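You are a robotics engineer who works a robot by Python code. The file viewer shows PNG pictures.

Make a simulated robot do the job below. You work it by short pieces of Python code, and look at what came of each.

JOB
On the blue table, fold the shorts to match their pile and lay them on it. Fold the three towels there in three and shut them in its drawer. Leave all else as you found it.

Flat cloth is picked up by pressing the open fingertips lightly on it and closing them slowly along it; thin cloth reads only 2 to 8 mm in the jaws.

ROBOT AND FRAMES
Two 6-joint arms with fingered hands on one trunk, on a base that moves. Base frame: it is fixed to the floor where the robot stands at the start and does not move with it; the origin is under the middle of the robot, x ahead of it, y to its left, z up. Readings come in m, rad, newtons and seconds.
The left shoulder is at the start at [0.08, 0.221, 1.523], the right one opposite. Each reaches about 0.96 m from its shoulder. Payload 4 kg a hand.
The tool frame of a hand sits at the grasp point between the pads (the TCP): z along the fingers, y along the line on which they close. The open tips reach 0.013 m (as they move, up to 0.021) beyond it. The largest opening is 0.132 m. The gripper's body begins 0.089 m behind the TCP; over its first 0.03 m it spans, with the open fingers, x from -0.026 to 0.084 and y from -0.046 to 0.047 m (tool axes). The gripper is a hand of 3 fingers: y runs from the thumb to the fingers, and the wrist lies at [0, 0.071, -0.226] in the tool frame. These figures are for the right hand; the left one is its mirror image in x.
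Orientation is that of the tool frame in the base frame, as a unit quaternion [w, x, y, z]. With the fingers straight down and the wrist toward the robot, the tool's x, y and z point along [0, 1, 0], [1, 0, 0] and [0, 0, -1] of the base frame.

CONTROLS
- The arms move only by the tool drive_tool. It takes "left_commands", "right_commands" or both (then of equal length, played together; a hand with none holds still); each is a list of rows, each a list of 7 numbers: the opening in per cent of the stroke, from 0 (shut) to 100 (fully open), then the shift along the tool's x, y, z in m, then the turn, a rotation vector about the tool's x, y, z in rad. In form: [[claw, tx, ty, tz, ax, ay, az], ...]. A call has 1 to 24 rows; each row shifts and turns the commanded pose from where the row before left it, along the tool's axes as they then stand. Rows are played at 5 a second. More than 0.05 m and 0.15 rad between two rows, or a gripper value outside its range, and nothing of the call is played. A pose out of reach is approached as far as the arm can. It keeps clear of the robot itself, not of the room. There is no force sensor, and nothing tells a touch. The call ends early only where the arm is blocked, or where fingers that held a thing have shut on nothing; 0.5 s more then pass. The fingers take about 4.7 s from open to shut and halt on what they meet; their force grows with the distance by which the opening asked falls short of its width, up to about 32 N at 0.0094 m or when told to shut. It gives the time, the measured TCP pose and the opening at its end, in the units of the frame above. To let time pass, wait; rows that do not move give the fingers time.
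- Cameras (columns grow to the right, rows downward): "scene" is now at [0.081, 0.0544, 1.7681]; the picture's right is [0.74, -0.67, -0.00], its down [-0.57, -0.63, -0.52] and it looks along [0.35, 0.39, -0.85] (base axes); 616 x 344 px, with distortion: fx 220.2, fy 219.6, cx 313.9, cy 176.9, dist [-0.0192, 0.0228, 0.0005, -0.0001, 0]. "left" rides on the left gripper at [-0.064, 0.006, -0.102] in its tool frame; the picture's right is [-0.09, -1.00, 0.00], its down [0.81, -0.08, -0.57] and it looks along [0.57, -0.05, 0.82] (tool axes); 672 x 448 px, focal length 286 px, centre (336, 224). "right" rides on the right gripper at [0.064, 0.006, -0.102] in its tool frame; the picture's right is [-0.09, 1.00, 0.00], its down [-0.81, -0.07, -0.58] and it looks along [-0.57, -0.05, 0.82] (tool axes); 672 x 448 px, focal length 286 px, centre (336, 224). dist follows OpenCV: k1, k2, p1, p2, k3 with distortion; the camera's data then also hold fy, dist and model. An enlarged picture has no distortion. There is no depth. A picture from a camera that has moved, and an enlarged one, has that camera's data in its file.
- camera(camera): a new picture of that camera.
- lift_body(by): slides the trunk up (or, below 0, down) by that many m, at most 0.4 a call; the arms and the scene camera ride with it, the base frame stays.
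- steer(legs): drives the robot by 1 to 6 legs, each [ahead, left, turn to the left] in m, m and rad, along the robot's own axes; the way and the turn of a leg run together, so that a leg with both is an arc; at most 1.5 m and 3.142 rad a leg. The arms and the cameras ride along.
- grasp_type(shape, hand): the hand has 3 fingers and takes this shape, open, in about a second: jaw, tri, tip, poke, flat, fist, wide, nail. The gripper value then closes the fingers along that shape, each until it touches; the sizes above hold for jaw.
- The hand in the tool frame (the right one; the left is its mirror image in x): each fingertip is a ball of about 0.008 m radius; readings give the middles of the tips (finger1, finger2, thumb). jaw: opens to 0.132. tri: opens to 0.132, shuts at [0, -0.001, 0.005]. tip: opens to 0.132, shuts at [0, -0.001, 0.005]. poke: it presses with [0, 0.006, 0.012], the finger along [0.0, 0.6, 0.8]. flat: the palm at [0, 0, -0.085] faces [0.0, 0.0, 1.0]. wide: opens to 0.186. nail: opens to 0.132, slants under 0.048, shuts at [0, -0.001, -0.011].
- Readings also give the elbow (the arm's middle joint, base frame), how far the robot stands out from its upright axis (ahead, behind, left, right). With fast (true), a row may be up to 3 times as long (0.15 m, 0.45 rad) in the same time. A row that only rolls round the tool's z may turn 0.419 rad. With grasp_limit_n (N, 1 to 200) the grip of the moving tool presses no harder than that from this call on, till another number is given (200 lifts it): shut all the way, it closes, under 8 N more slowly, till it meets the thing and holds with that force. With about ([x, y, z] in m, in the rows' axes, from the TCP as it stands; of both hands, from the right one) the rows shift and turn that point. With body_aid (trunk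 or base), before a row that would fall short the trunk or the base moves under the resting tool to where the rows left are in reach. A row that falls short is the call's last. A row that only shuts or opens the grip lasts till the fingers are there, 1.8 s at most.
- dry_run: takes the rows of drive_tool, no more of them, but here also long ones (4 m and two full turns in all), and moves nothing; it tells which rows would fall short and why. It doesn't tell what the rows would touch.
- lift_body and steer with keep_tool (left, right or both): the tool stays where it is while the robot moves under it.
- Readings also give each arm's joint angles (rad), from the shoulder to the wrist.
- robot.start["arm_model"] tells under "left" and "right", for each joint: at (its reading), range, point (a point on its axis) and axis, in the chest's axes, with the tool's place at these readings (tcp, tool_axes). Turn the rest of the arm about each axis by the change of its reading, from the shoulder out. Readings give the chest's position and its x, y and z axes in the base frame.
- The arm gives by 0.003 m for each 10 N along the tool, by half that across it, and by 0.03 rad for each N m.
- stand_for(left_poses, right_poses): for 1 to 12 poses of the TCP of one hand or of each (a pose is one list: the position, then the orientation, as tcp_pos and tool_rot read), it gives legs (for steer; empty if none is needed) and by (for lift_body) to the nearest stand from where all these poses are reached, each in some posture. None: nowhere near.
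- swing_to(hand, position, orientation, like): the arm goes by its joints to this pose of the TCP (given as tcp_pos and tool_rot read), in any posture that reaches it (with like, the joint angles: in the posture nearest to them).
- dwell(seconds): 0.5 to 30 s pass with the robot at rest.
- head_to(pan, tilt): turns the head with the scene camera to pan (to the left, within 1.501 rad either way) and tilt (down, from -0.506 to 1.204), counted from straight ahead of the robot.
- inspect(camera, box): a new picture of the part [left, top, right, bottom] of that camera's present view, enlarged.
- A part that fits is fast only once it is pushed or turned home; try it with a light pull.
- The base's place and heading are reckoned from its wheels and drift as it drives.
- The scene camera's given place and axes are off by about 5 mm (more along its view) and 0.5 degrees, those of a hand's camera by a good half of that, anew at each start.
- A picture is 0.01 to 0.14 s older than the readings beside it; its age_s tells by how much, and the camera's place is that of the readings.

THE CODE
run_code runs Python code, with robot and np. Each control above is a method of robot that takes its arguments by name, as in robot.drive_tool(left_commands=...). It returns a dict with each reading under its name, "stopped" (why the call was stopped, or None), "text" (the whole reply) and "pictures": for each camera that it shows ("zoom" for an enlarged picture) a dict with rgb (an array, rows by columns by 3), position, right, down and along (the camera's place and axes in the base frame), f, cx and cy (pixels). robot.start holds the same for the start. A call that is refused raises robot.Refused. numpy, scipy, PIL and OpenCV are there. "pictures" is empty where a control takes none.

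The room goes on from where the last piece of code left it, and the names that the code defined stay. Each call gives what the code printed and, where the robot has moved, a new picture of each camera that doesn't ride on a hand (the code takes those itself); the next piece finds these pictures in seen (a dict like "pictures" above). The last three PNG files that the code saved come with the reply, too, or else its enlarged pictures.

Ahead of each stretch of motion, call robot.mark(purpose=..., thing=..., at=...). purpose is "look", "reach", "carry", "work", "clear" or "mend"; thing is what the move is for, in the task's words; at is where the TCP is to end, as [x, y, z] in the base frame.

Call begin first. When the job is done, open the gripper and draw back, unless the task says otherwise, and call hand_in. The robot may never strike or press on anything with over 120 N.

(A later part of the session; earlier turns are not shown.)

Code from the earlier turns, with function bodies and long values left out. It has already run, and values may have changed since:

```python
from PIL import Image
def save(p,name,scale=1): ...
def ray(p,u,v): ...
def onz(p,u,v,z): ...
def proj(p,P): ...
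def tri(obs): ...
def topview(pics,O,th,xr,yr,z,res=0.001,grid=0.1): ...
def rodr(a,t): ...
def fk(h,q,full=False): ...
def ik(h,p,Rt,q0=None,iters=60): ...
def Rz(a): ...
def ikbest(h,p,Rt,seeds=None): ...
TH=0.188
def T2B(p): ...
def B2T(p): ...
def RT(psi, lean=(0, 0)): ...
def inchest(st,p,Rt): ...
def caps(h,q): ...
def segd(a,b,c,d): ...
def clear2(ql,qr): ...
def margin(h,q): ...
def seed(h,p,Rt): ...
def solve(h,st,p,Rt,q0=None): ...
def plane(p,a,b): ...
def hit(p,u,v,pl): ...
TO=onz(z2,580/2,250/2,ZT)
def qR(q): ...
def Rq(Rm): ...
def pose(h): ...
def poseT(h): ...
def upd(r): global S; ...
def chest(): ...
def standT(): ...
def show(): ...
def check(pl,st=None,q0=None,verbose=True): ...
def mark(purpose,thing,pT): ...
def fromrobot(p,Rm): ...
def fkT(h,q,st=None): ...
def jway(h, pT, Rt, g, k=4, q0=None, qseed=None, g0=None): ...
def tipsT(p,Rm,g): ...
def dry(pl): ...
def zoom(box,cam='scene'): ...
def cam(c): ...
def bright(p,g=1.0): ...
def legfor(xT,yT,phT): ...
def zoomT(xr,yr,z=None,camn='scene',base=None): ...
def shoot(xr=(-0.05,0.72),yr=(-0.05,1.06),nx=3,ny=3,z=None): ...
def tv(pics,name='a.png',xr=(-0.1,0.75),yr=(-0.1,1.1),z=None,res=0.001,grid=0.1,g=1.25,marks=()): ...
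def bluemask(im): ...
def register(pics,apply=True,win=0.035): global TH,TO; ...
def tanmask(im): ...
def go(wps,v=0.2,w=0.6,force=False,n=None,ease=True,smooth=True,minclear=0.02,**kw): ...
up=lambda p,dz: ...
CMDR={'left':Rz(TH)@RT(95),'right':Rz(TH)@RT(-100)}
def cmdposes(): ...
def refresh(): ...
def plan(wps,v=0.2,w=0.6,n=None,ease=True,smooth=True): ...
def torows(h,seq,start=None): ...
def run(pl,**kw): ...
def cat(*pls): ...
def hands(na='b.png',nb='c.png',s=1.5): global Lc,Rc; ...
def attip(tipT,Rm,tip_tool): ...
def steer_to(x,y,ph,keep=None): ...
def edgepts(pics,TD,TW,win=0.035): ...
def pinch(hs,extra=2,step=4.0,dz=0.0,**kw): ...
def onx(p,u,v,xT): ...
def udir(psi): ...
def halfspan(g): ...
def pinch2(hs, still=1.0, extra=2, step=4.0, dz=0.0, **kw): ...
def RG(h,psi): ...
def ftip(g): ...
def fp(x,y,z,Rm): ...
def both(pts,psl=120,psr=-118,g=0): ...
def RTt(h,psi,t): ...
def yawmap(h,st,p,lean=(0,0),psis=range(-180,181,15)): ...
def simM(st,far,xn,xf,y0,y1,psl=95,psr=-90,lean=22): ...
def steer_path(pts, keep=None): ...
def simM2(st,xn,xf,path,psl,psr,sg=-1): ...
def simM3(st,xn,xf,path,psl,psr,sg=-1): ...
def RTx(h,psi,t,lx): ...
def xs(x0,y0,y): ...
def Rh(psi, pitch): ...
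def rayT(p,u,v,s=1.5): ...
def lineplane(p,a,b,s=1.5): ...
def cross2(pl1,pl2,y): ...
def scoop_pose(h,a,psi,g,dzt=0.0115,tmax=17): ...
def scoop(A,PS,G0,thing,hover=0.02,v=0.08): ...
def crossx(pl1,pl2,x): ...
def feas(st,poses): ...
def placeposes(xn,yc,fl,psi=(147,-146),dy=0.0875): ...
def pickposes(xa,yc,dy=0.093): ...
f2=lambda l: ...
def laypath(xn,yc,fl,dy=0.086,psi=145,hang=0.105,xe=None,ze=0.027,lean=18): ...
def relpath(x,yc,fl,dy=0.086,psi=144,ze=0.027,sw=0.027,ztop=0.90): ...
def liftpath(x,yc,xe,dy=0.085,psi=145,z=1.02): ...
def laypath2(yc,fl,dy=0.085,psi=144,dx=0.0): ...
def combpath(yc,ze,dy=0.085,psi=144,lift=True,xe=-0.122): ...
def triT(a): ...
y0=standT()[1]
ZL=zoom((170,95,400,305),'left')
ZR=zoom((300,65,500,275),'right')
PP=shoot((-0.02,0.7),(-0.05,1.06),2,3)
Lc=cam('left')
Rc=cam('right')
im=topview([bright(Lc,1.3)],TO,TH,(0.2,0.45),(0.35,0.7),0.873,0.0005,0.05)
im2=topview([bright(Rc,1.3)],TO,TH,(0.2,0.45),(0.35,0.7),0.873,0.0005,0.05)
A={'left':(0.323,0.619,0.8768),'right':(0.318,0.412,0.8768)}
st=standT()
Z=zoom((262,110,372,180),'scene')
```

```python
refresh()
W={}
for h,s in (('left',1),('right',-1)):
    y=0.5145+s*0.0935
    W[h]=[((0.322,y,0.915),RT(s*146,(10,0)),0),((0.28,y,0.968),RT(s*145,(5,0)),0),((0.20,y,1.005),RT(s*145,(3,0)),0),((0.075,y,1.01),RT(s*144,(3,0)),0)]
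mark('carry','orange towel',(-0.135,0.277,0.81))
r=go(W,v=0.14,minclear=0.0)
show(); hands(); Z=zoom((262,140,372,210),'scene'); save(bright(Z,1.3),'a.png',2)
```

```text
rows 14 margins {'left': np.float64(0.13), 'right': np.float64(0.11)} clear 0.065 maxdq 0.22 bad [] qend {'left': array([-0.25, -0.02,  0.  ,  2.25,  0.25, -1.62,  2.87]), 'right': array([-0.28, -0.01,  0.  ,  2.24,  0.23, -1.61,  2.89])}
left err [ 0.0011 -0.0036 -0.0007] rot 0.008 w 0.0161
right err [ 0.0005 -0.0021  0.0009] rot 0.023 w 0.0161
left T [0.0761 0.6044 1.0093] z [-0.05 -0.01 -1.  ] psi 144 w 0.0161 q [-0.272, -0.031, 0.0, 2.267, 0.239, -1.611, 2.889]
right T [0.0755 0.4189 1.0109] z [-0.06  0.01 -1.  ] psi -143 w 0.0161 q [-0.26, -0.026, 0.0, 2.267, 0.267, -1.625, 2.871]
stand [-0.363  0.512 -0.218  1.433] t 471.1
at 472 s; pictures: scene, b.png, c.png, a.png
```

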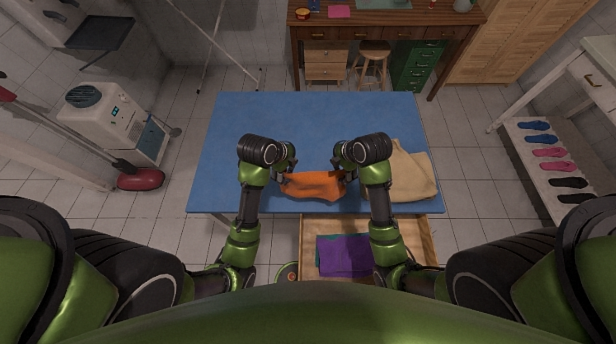

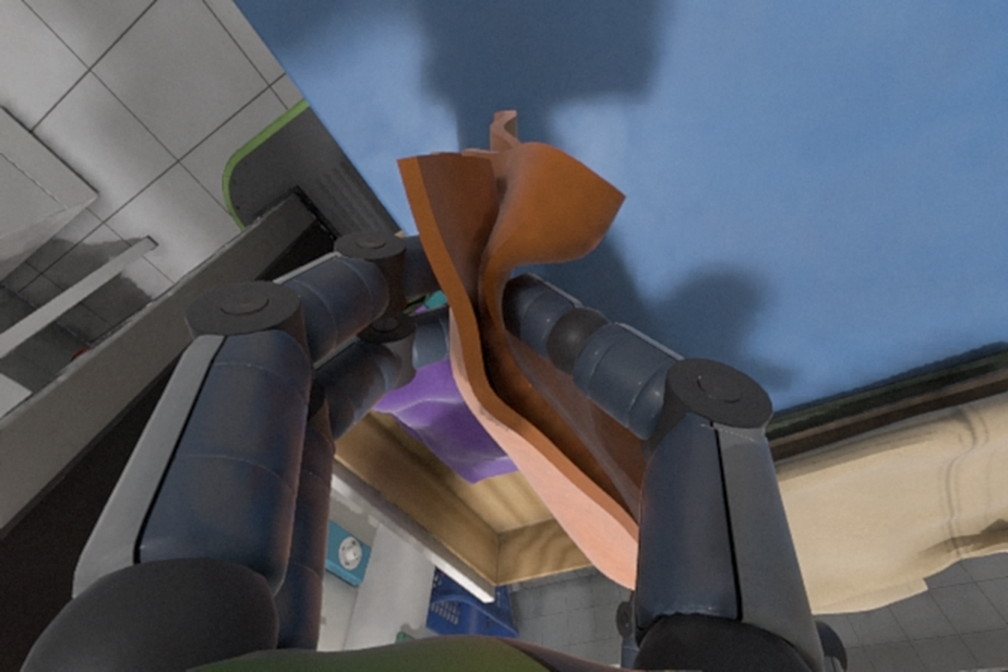

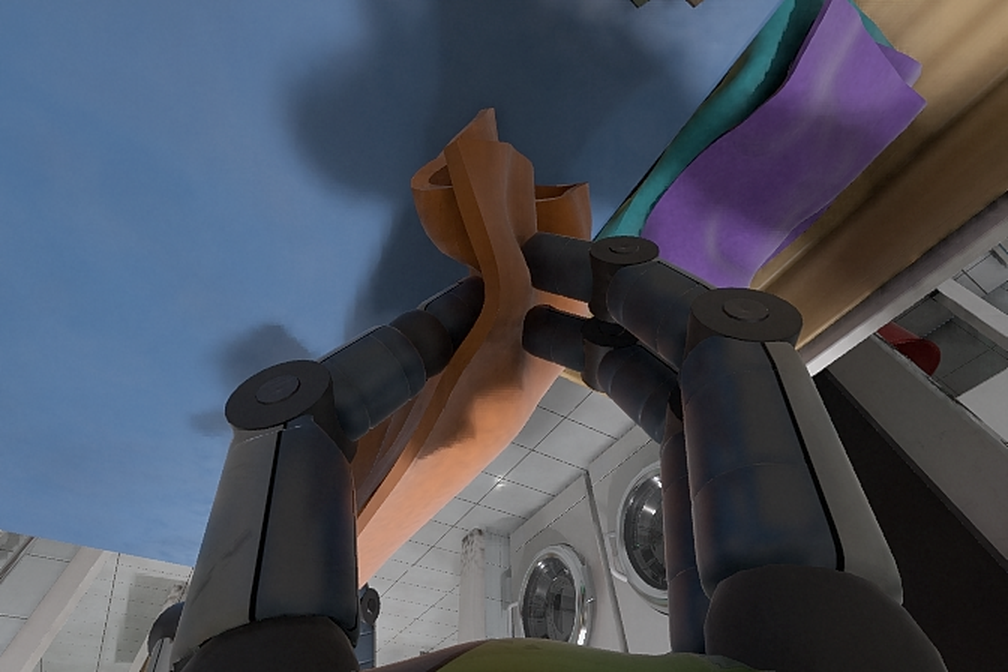

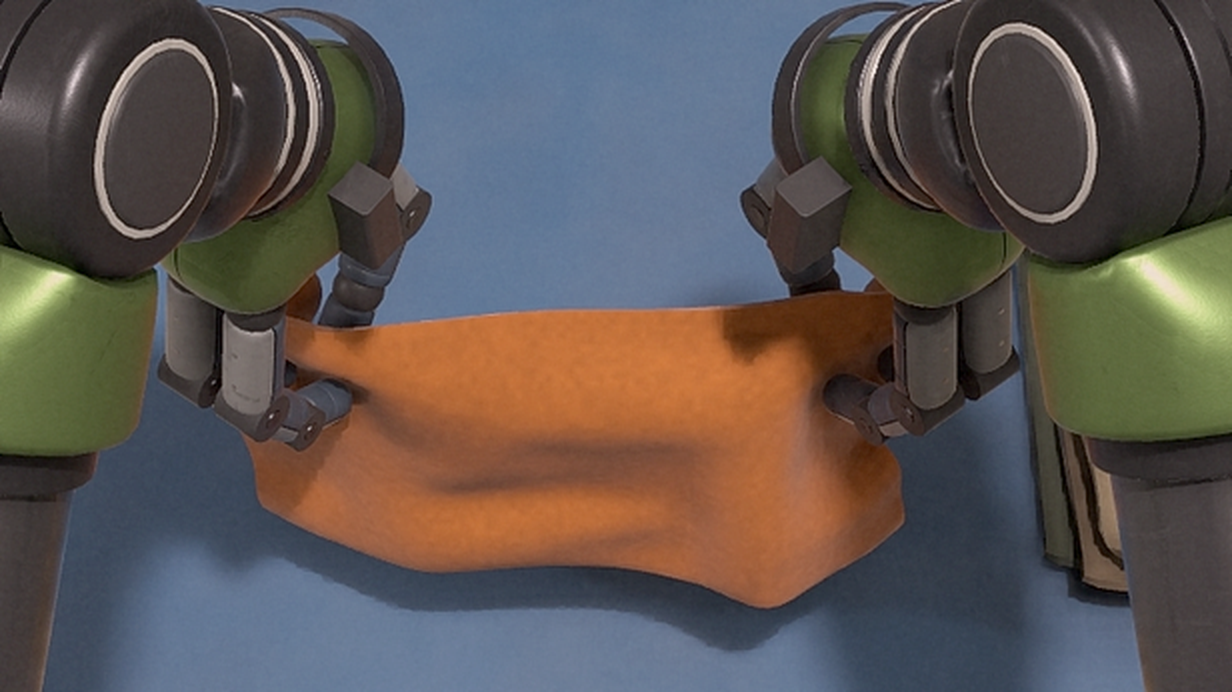

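```python
steer_path([(-0.65,0.366,0)])
PP=shoot((-0.02,0.7),(-0.05,1.06),2,3); register(PP); show()
CMDR.pop('right',None)
refresh()
W1={h:[((x,0.37+s*0.0925,z),RT(s*144,(ln,0)),0) for x,z,ln in [(-0.275,0.985,3),(-0.308,0.945,3),(-0.308,0.908,4),(-0.275,0.884,8),(-0.235,0.862,12)]] for h,s in (('left',1),('right',-1))}
r=go(W1,v=0.13,minclear=0.0)
show(); hands(); Z=zoom((270,165,366,227),'scene'); save(bright(Z,1.5),'a.png',2)
```

```text
stand [-0.644  0.363 -0.39   1.432] stopped None
register [-0.0072 -0.0066 -0.0037] {'L': (61, -0.0006), 'R': (48, 0.0009), 'F': (59, -0.0)} mad 0.0006
left T [-0.2028  0.4619  1.0086] z [-0.05 -0.01 -1.  ] psi 144 w 0.0161 q [-0.271, -0.03, 0.0, 2.267, 0.239, -1.613, 2.889]
right T [-0.2018  0.2768  1.0094] z [-0.06  0.01 -1.  ] psi -143 w 0.0161 q [-0.262, -0.026, 0.0, 2.264, 0.265, -1.62, 2.869]
stand [-0.638  0.367 -0.176  1.432] t 474.1
rows 12 margins {'left': np.float64(0.08), 'right': np.float64(0.05)} clear 0.085 maxdq 0.10 bad [] qend {'left': array([-0.25, -0.14,  0.  ,  1.93,  0.29, -1.33,  2.81]), 'right': array([-0.28, -0.13,  0.  ,  1.93,  0.28, -1.33,  2.83])}
left err [ 0.0004 -0.0021  0.0002] rot 0.014 w 0.0161
right err [0.0003 0.0012 0.0002] rot 0.003 w 0.016
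left T [-0.2346  0.4604  0.8622] z [-0.21 -0.01 -0.98] psi 144 w 0.0161 q [-0.264, -0.145, 0.0, 1.939, 0.286, -1.328, 2.827]
right T [-0.2347  0.2787  0.8622] z [-0.21  0.   -0.98] psi -143 w 0.016 q [-0.279, -0.143, 0.0, 1.939, 0.278, -1.326, 2.84]
stand [-0.638  0.367 -0.176  1.433] t 478.4
at 478 s; pictures: scene, b.png, c.png, a.png
```

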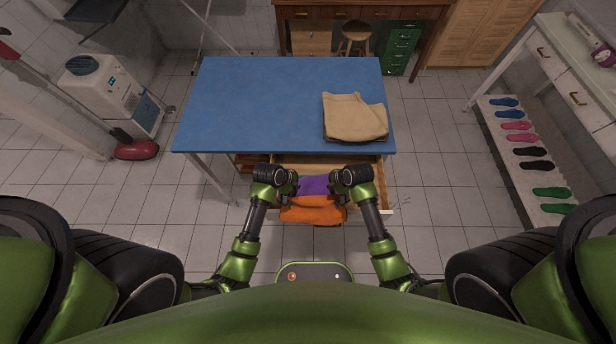

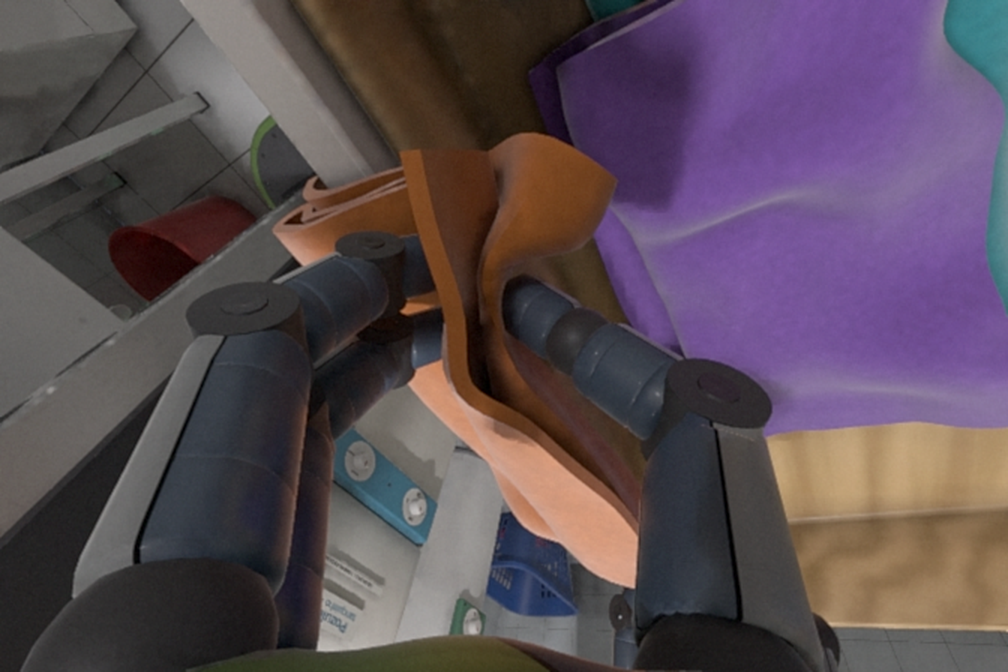

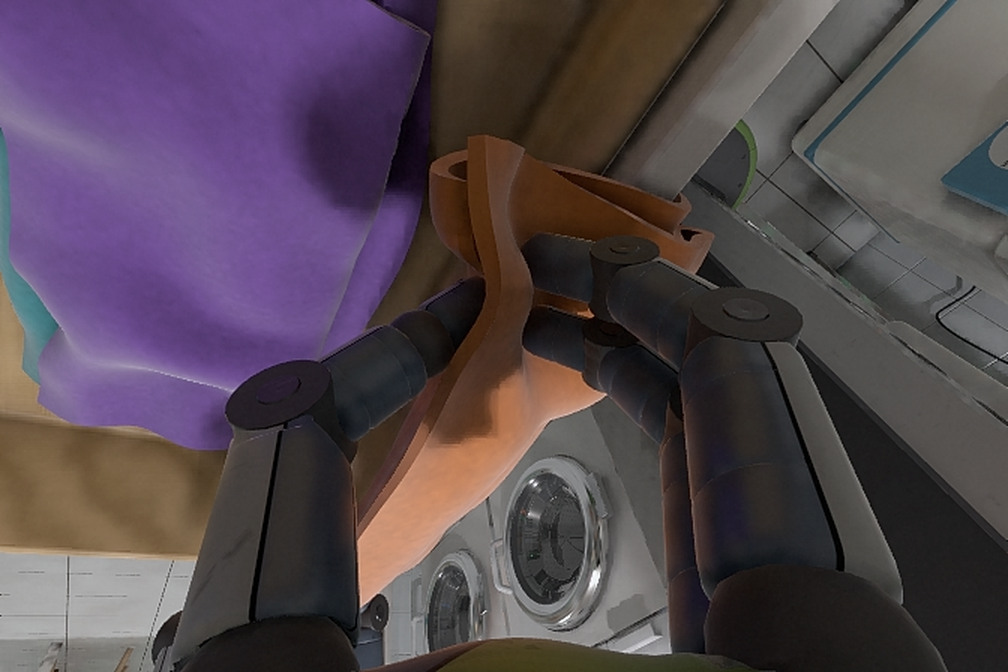

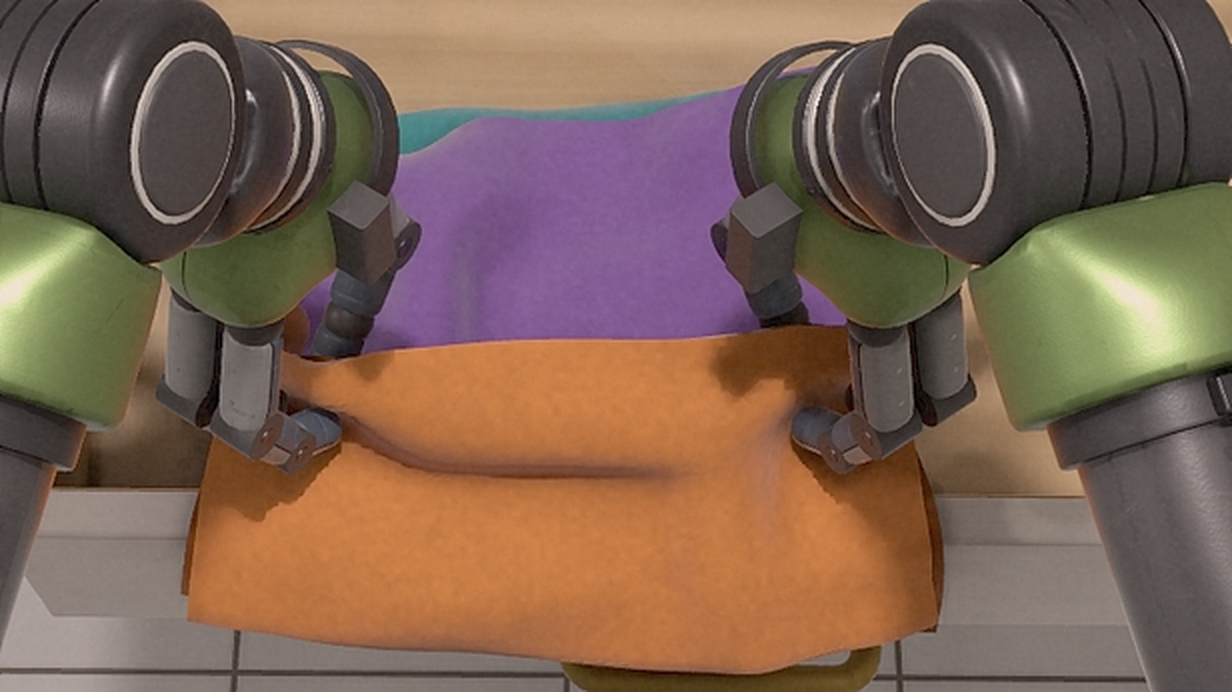

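```python
W2={h:[((x-s*d,0.37+s*0.0925,z),RT(s*144,(ln,0)),0) for x,z,ln,d in [(-0.20,0.842,16,0.001),(-0.16,0.827,19,0.003),(-0.134,0.816,19,0.004),(-0.123,0.805,18,0.005)]] for h,s in (('left',1),('right',-1))}
r=go(W2,v=0.15,minclear=0.0)
show(); hands(); Z=zoom((270,150,366,212),'scene'); save(bright(Z,1.5),'a.png',2)
```

```text
rows 7 margins {'left': np.float64(0.2), 'right': np.float64(0.18)} clear 0.084 maxdq 0.12 bad [] qend {'left': array([-0.18,  0.2 ,  0.  ,  1.37,  0.35, -1.25,  2.7 ]), 'right': array([-0.2 ,  0.24,  0.  ,  1.32,  0.35, -1.23,  2.71])}
left err [ 0.0004 -0.0009 -0.0001] rot 0.017 w 0.0162
right err [-0.0008  0.0022  0.0005] rot 0.005 w 0.0161
left T [-0.1276  0.4616  0.8049] z [-0.31 -0.01 -0.95] psi 143 w 0.0162 q [-0.185, 0.195, 0.0, 1.386, 0.356, -1.246, 2.716]
right T [-0.1188  0.2797  0.8055] z [-0.31  0.   -0.95] psi -143 w 0.0161 q [-0.195, 0.223, 0.0, 1.353, 0.346, -1.239, 2.724]
stand [-0.638  0.367 -0.176  1.433] t 480.4
at 480 s; pictures: scene, b.png, c.png, a.png
```

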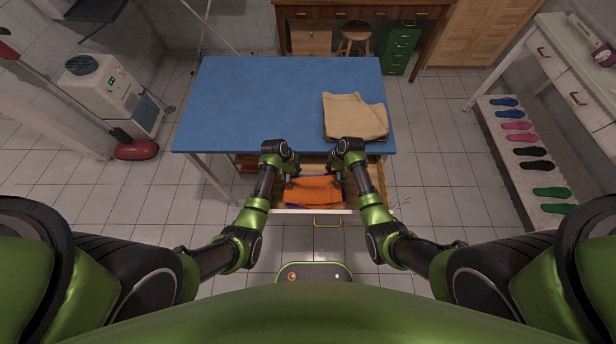

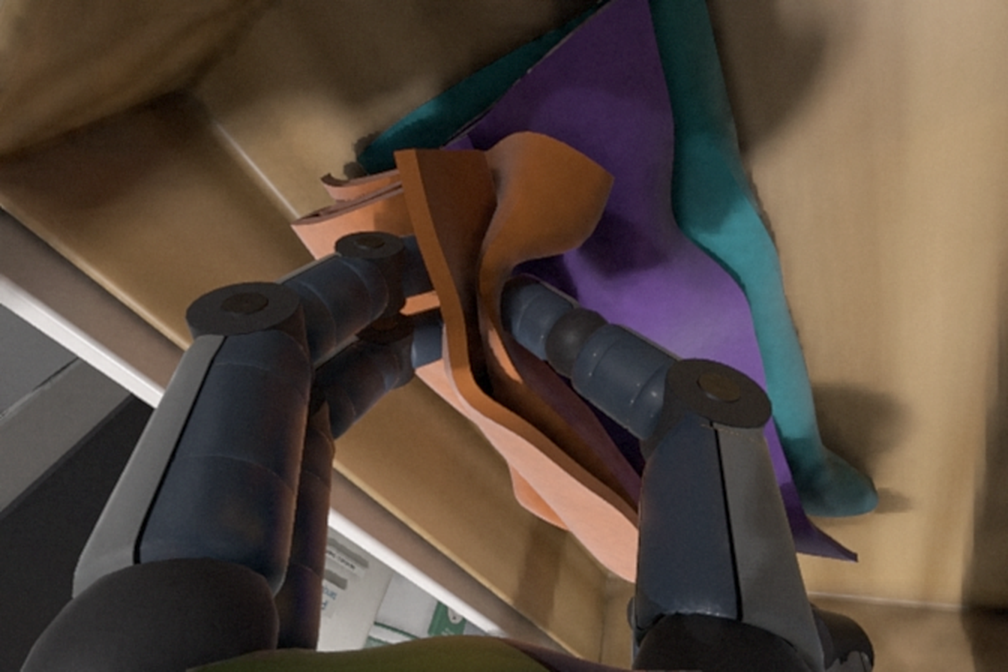

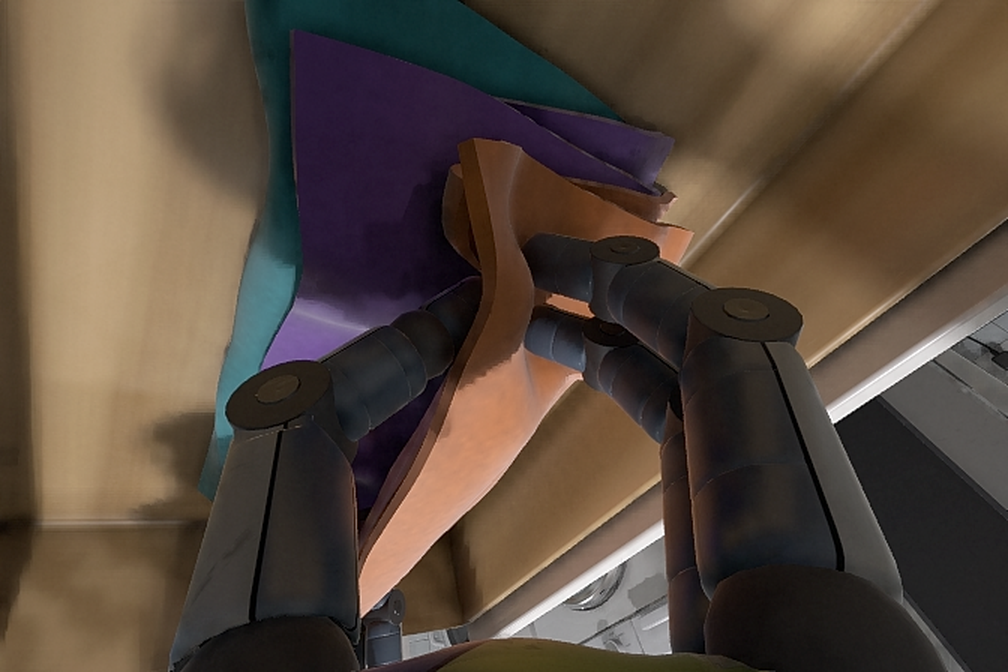

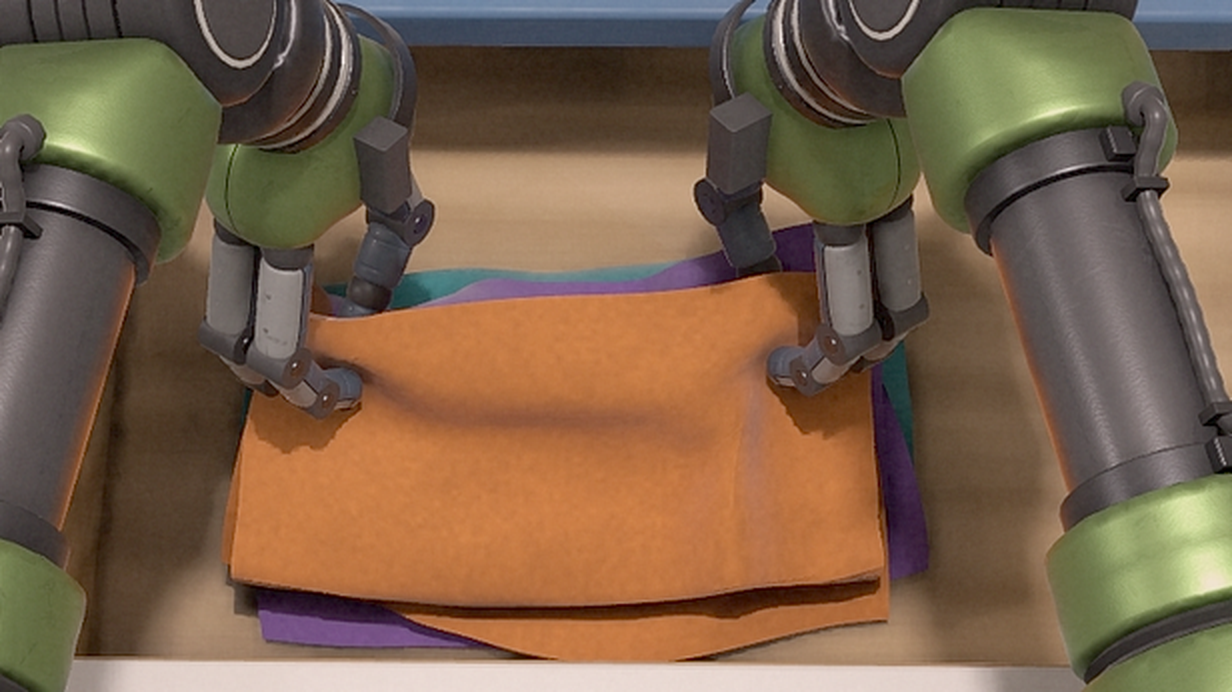

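```python
W=relpath(-0.123,0.37,0.778,dy=0.0925,sw=0.03,ztop=0.915)
for h,s in (('left',1),('right',-1)):
    W[h]=[((p[0]-s*0.005,p[1],p[2]),Rm,g) for p,Rm,g in W[h]]
mark('clear','orange towel',W['right'][-1][0])
r=go(W,v=0.12,minclear=0.0)
show(); hands(); Z=zoom((270,150,366,212),'scene'); save(bright(Z,1.5),'a.png',2)
```

```text
rows 14 margins {'left': np.float64(0.3), 'right': np.float64(0.29)} clear 0.085 maxdq 0.07 bad [] qend {'left': array([-0.18,  0.09,  0.  ,  1.82,  0.3 , -1.27,  2.7 ]), 'right': array([-0.2 ,  0.12,  0.  ,  1.78,  0.29, -1.26,  2.71])}
left err [-0.0001  0.0006  0.0001] rot 0.011 w 0.0625
right err [-0.0004 -0.0001  0.0001] rot 0.004 w 0.0629
left T [-0.1031  0.4731  0.9151] z [-0.   -0.01 -1.  ] psi 144 w 0.0625 q [-0.182, 0.084, 0.0, 1.831, 0.298, -1.274, 2.709]
right T [-0.0934  0.2674  0.9151] z [-0.  0. -1.] psi -144 w 0.0629 q [-0.19, 0.108, 0.0, 1.801, 0.286, -1.271, 2.717]
stand [-0.638  0.367 -0.176  1.433] t 483.8
at 484 s; pictures: scene, b.png, c.png, a.png
```

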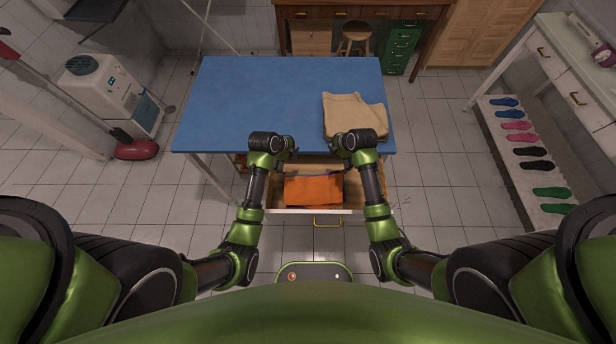

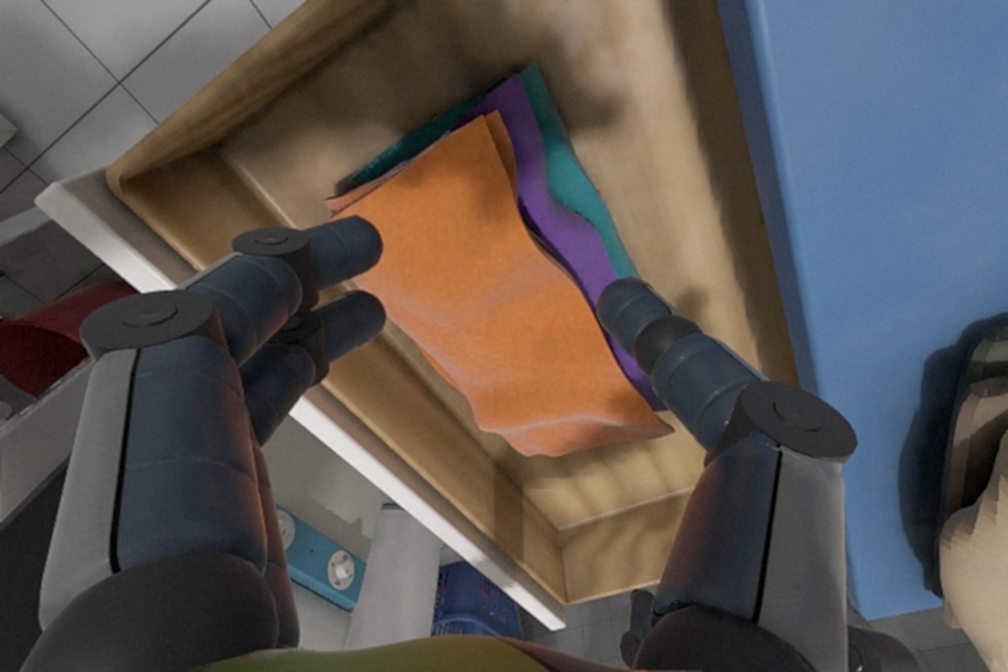

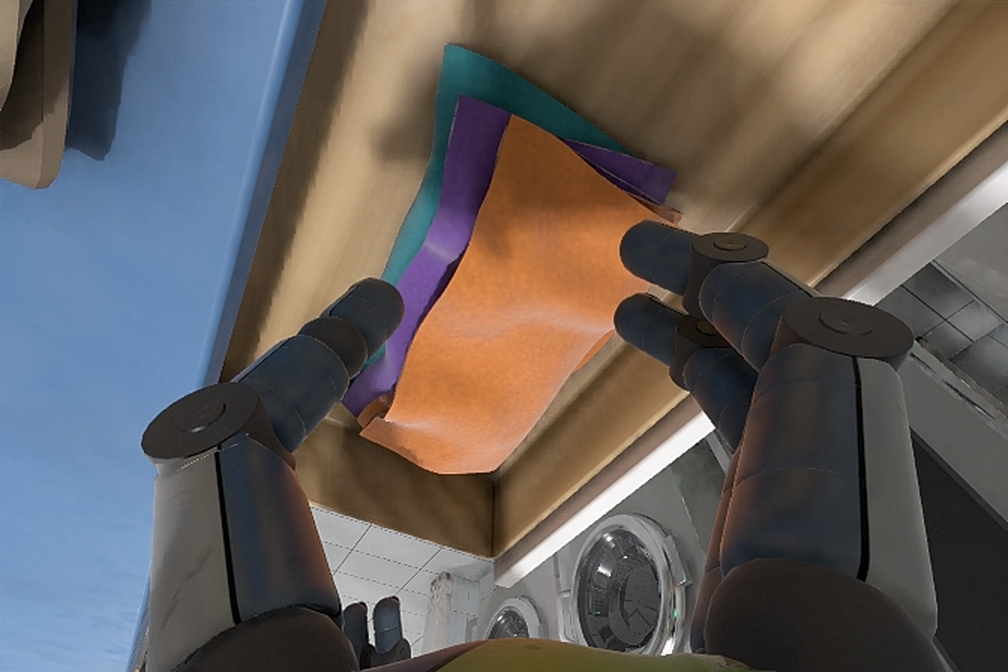

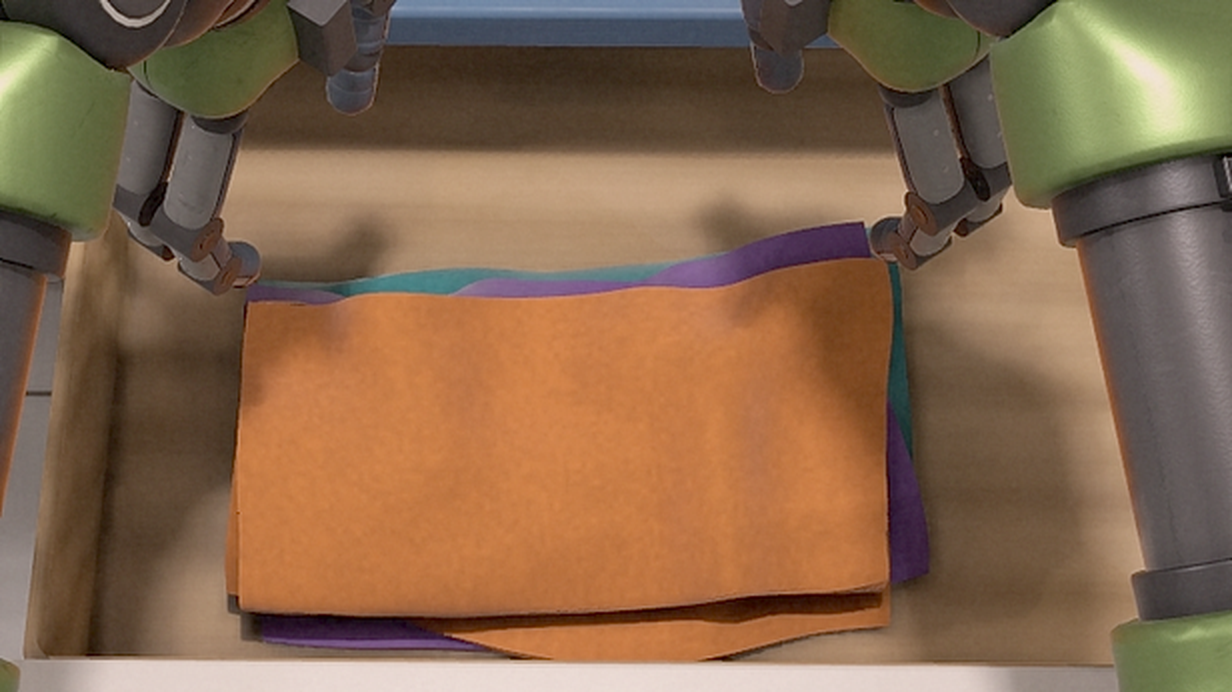

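```python
print('far-right top',triT([(Rc,512/1.5,115/1.5),(Z,887/2,258/2),(Lc,674/1.5,431/1.5)]))
print('far-left top',triT([(Lc,484/1.5,116/1.5),(Z,248/2,304/2),(Rc,360/1.5,434/1.5)]))
print('near-left top',triT([(Lc,331/1.5,217/1.5),(Z,240/2,606/2),(Rc,492/1.5,471/1.5)]))
print('near-right bottom',triT([(Rc,681/1.5,212/1.5),(Z,890/2,625/2)]))
print('purple far-right',triT([(Rc,459/1.5,95/1.5),(Z,863/2,222/2)]))
ZL=zoom((195,30,465,310),'left'); save(bright(ZL,1.5),'b.png',2)
ZR=zoom((220,20,490,320),'right'); save(bright(ZR,1.6),'c.png',2)
im=topview([bright(Z,1.4)],TO,TH,(-0.3,0.02),(0.15,0.6),0.785,0.0005,0.05); Image.fromarray(im).save('a.png')
```

```text
far-right top (array([-0.0786,  0.2391,  0.7895]), array([0.0024, 0.0048, 0.0046]))
far-left top (array([-0.0934,  0.501 ,  0.7789]), array([0.0027, 0.003 , 0.0017]))
near-left top (array([-0.2132,  0.4993,  0.7623]), array([0.0064, 0.0025, 0.0058]))
near-right bottom (array([-0.2113,  0.2371,  0.7339]), array([0.002, 0.002]))
purple far-right (array([-0.0523,  0.2453,  0.7799]), array([0.0021, 0.0021]))
at 484 s; pictures: b.png, c.png, a.png
```

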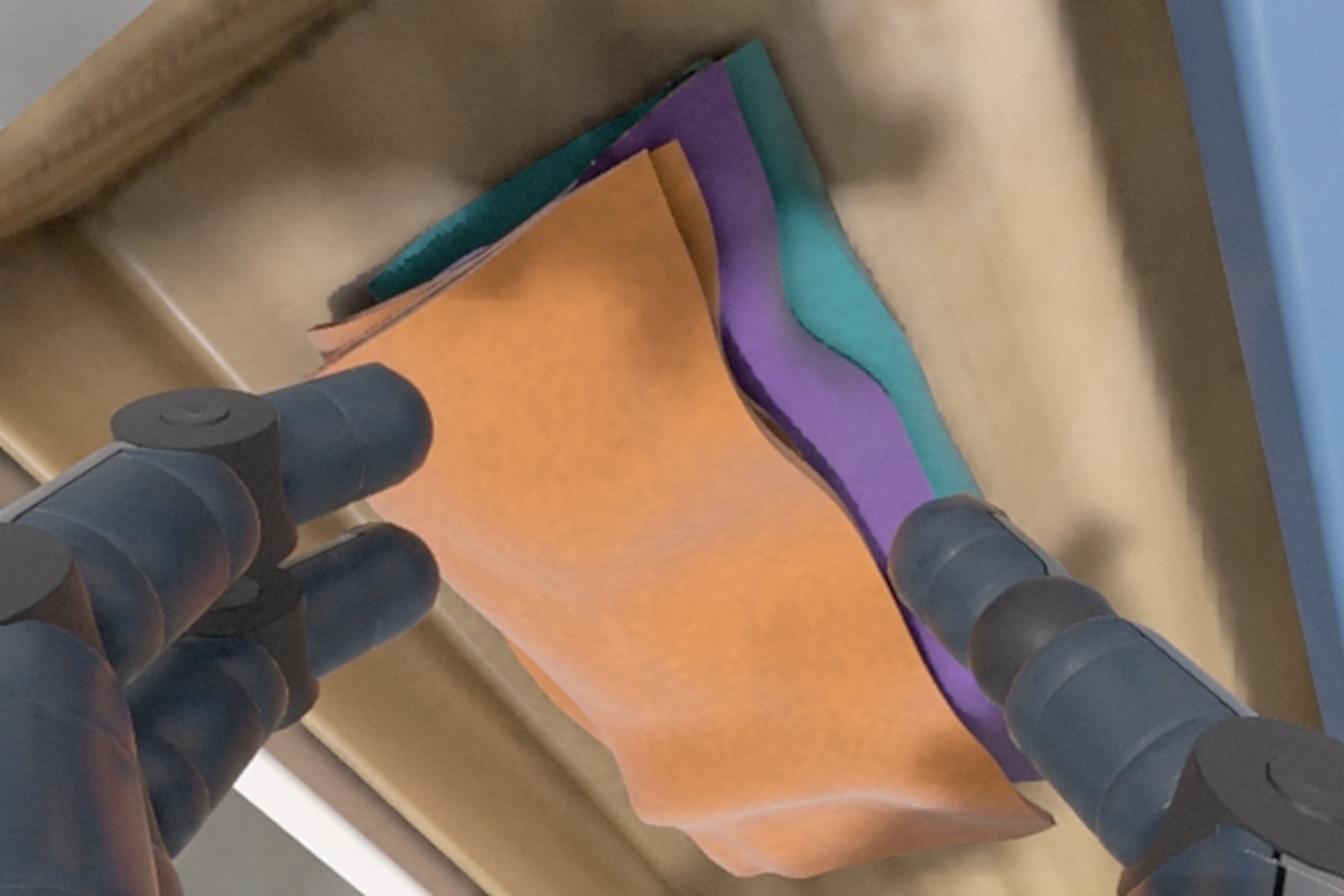

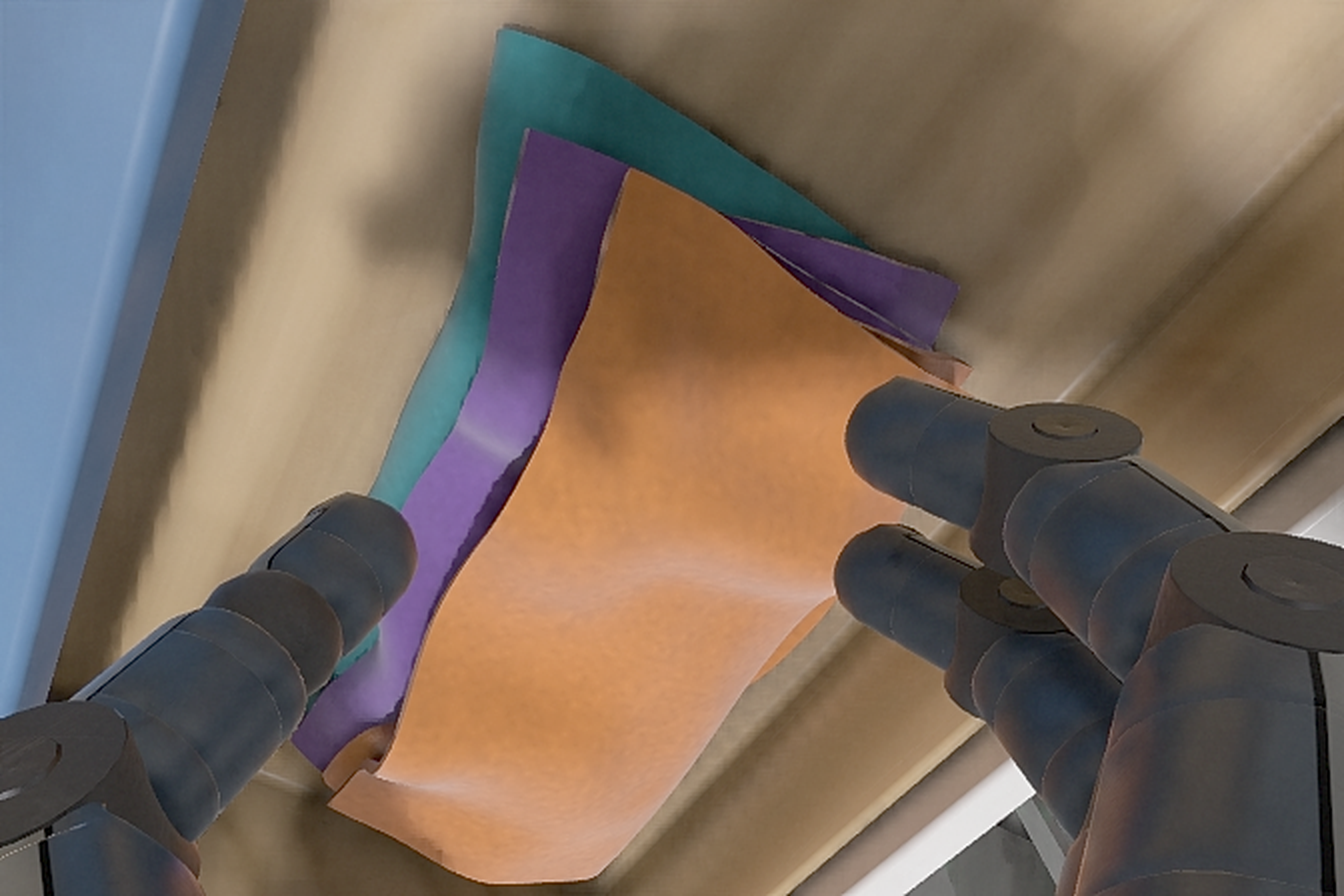

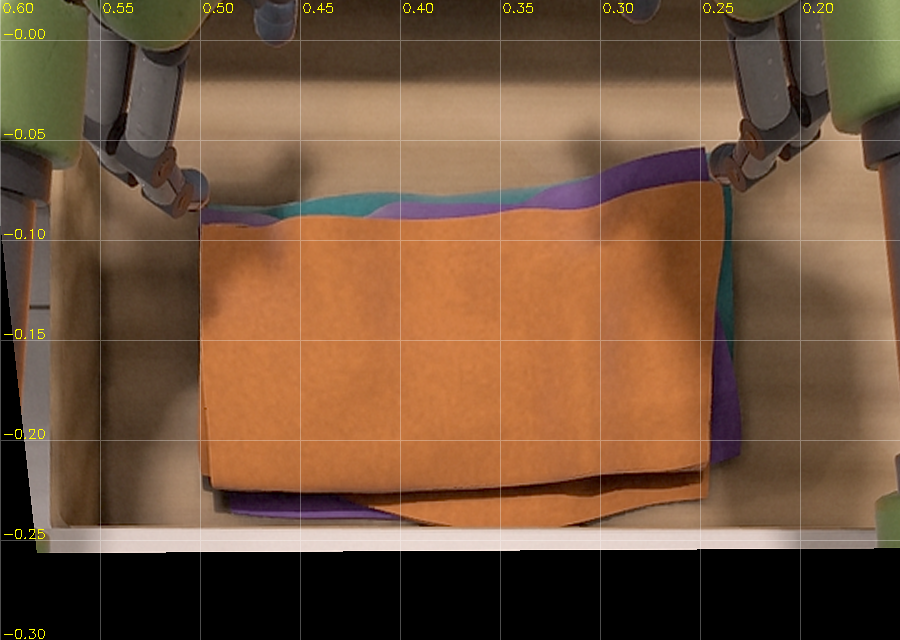

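```python
mark('reach','drawer',(-0.30,0.20,0.76))
r=go({'right':[((-0.115,0.19,0.91),RT(-133),40),((-0.145,0.105,0.89),RT(-118),30)]},v=0.2,w=0.7,minclear=0.0)
Rc=cam('right'); save(bright(Rc,1.3),'a.png',1.5)
```

```text
rows 7 margins {'right': np.float64(0.35)} clear 0.115 maxdq 0.15 bad [] qend {'right': array([ 0.26,  0.05,  0.  ,  1.79,  0.68, -1.64,  1.92])}
right err [ 0.0006  0.0002 -0.    ] rot 0.006 w 0.0396
at 486 s; pictures: scene, a.png
```

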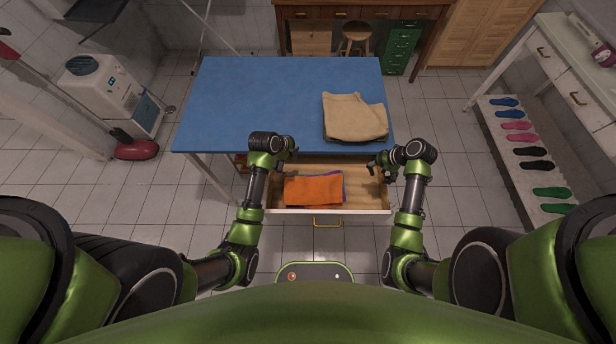

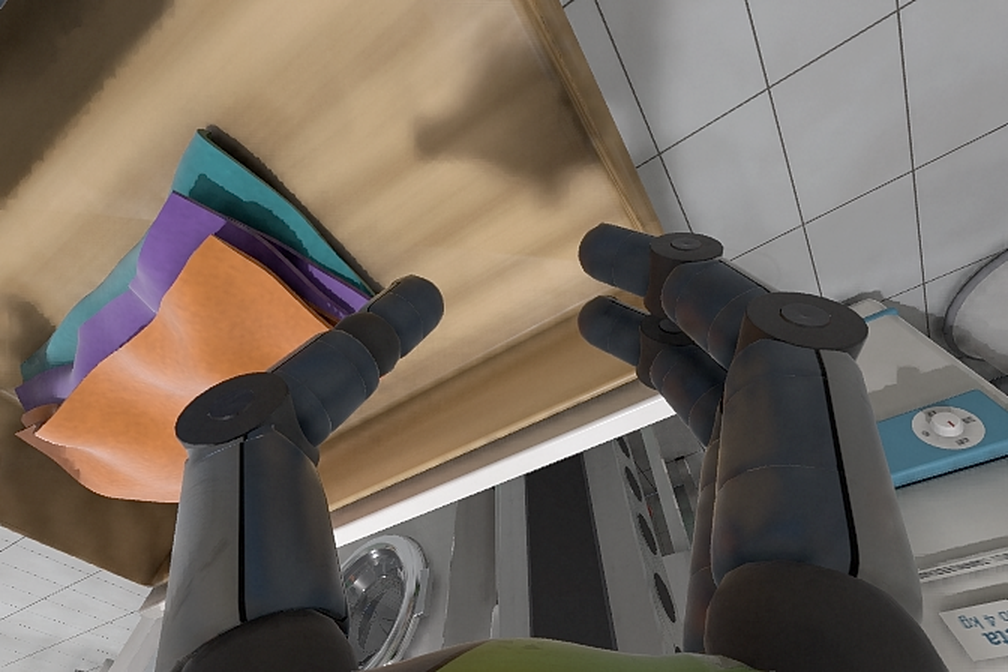

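```python
ZR=zoom((95,70,275,230),'right'); save(bright(ZR,2.0),'a.png',2)
ZR2=zoom((105,72,205,150),'right'); save(bright(ZR2,2.4),'b.png',2)
Z=zoom((275,158,365,212),'scene'); save(bright(Z,1.5),'c.png',2)
```

```text
at 486 s; pictures: a.png, b.png, c.png
```

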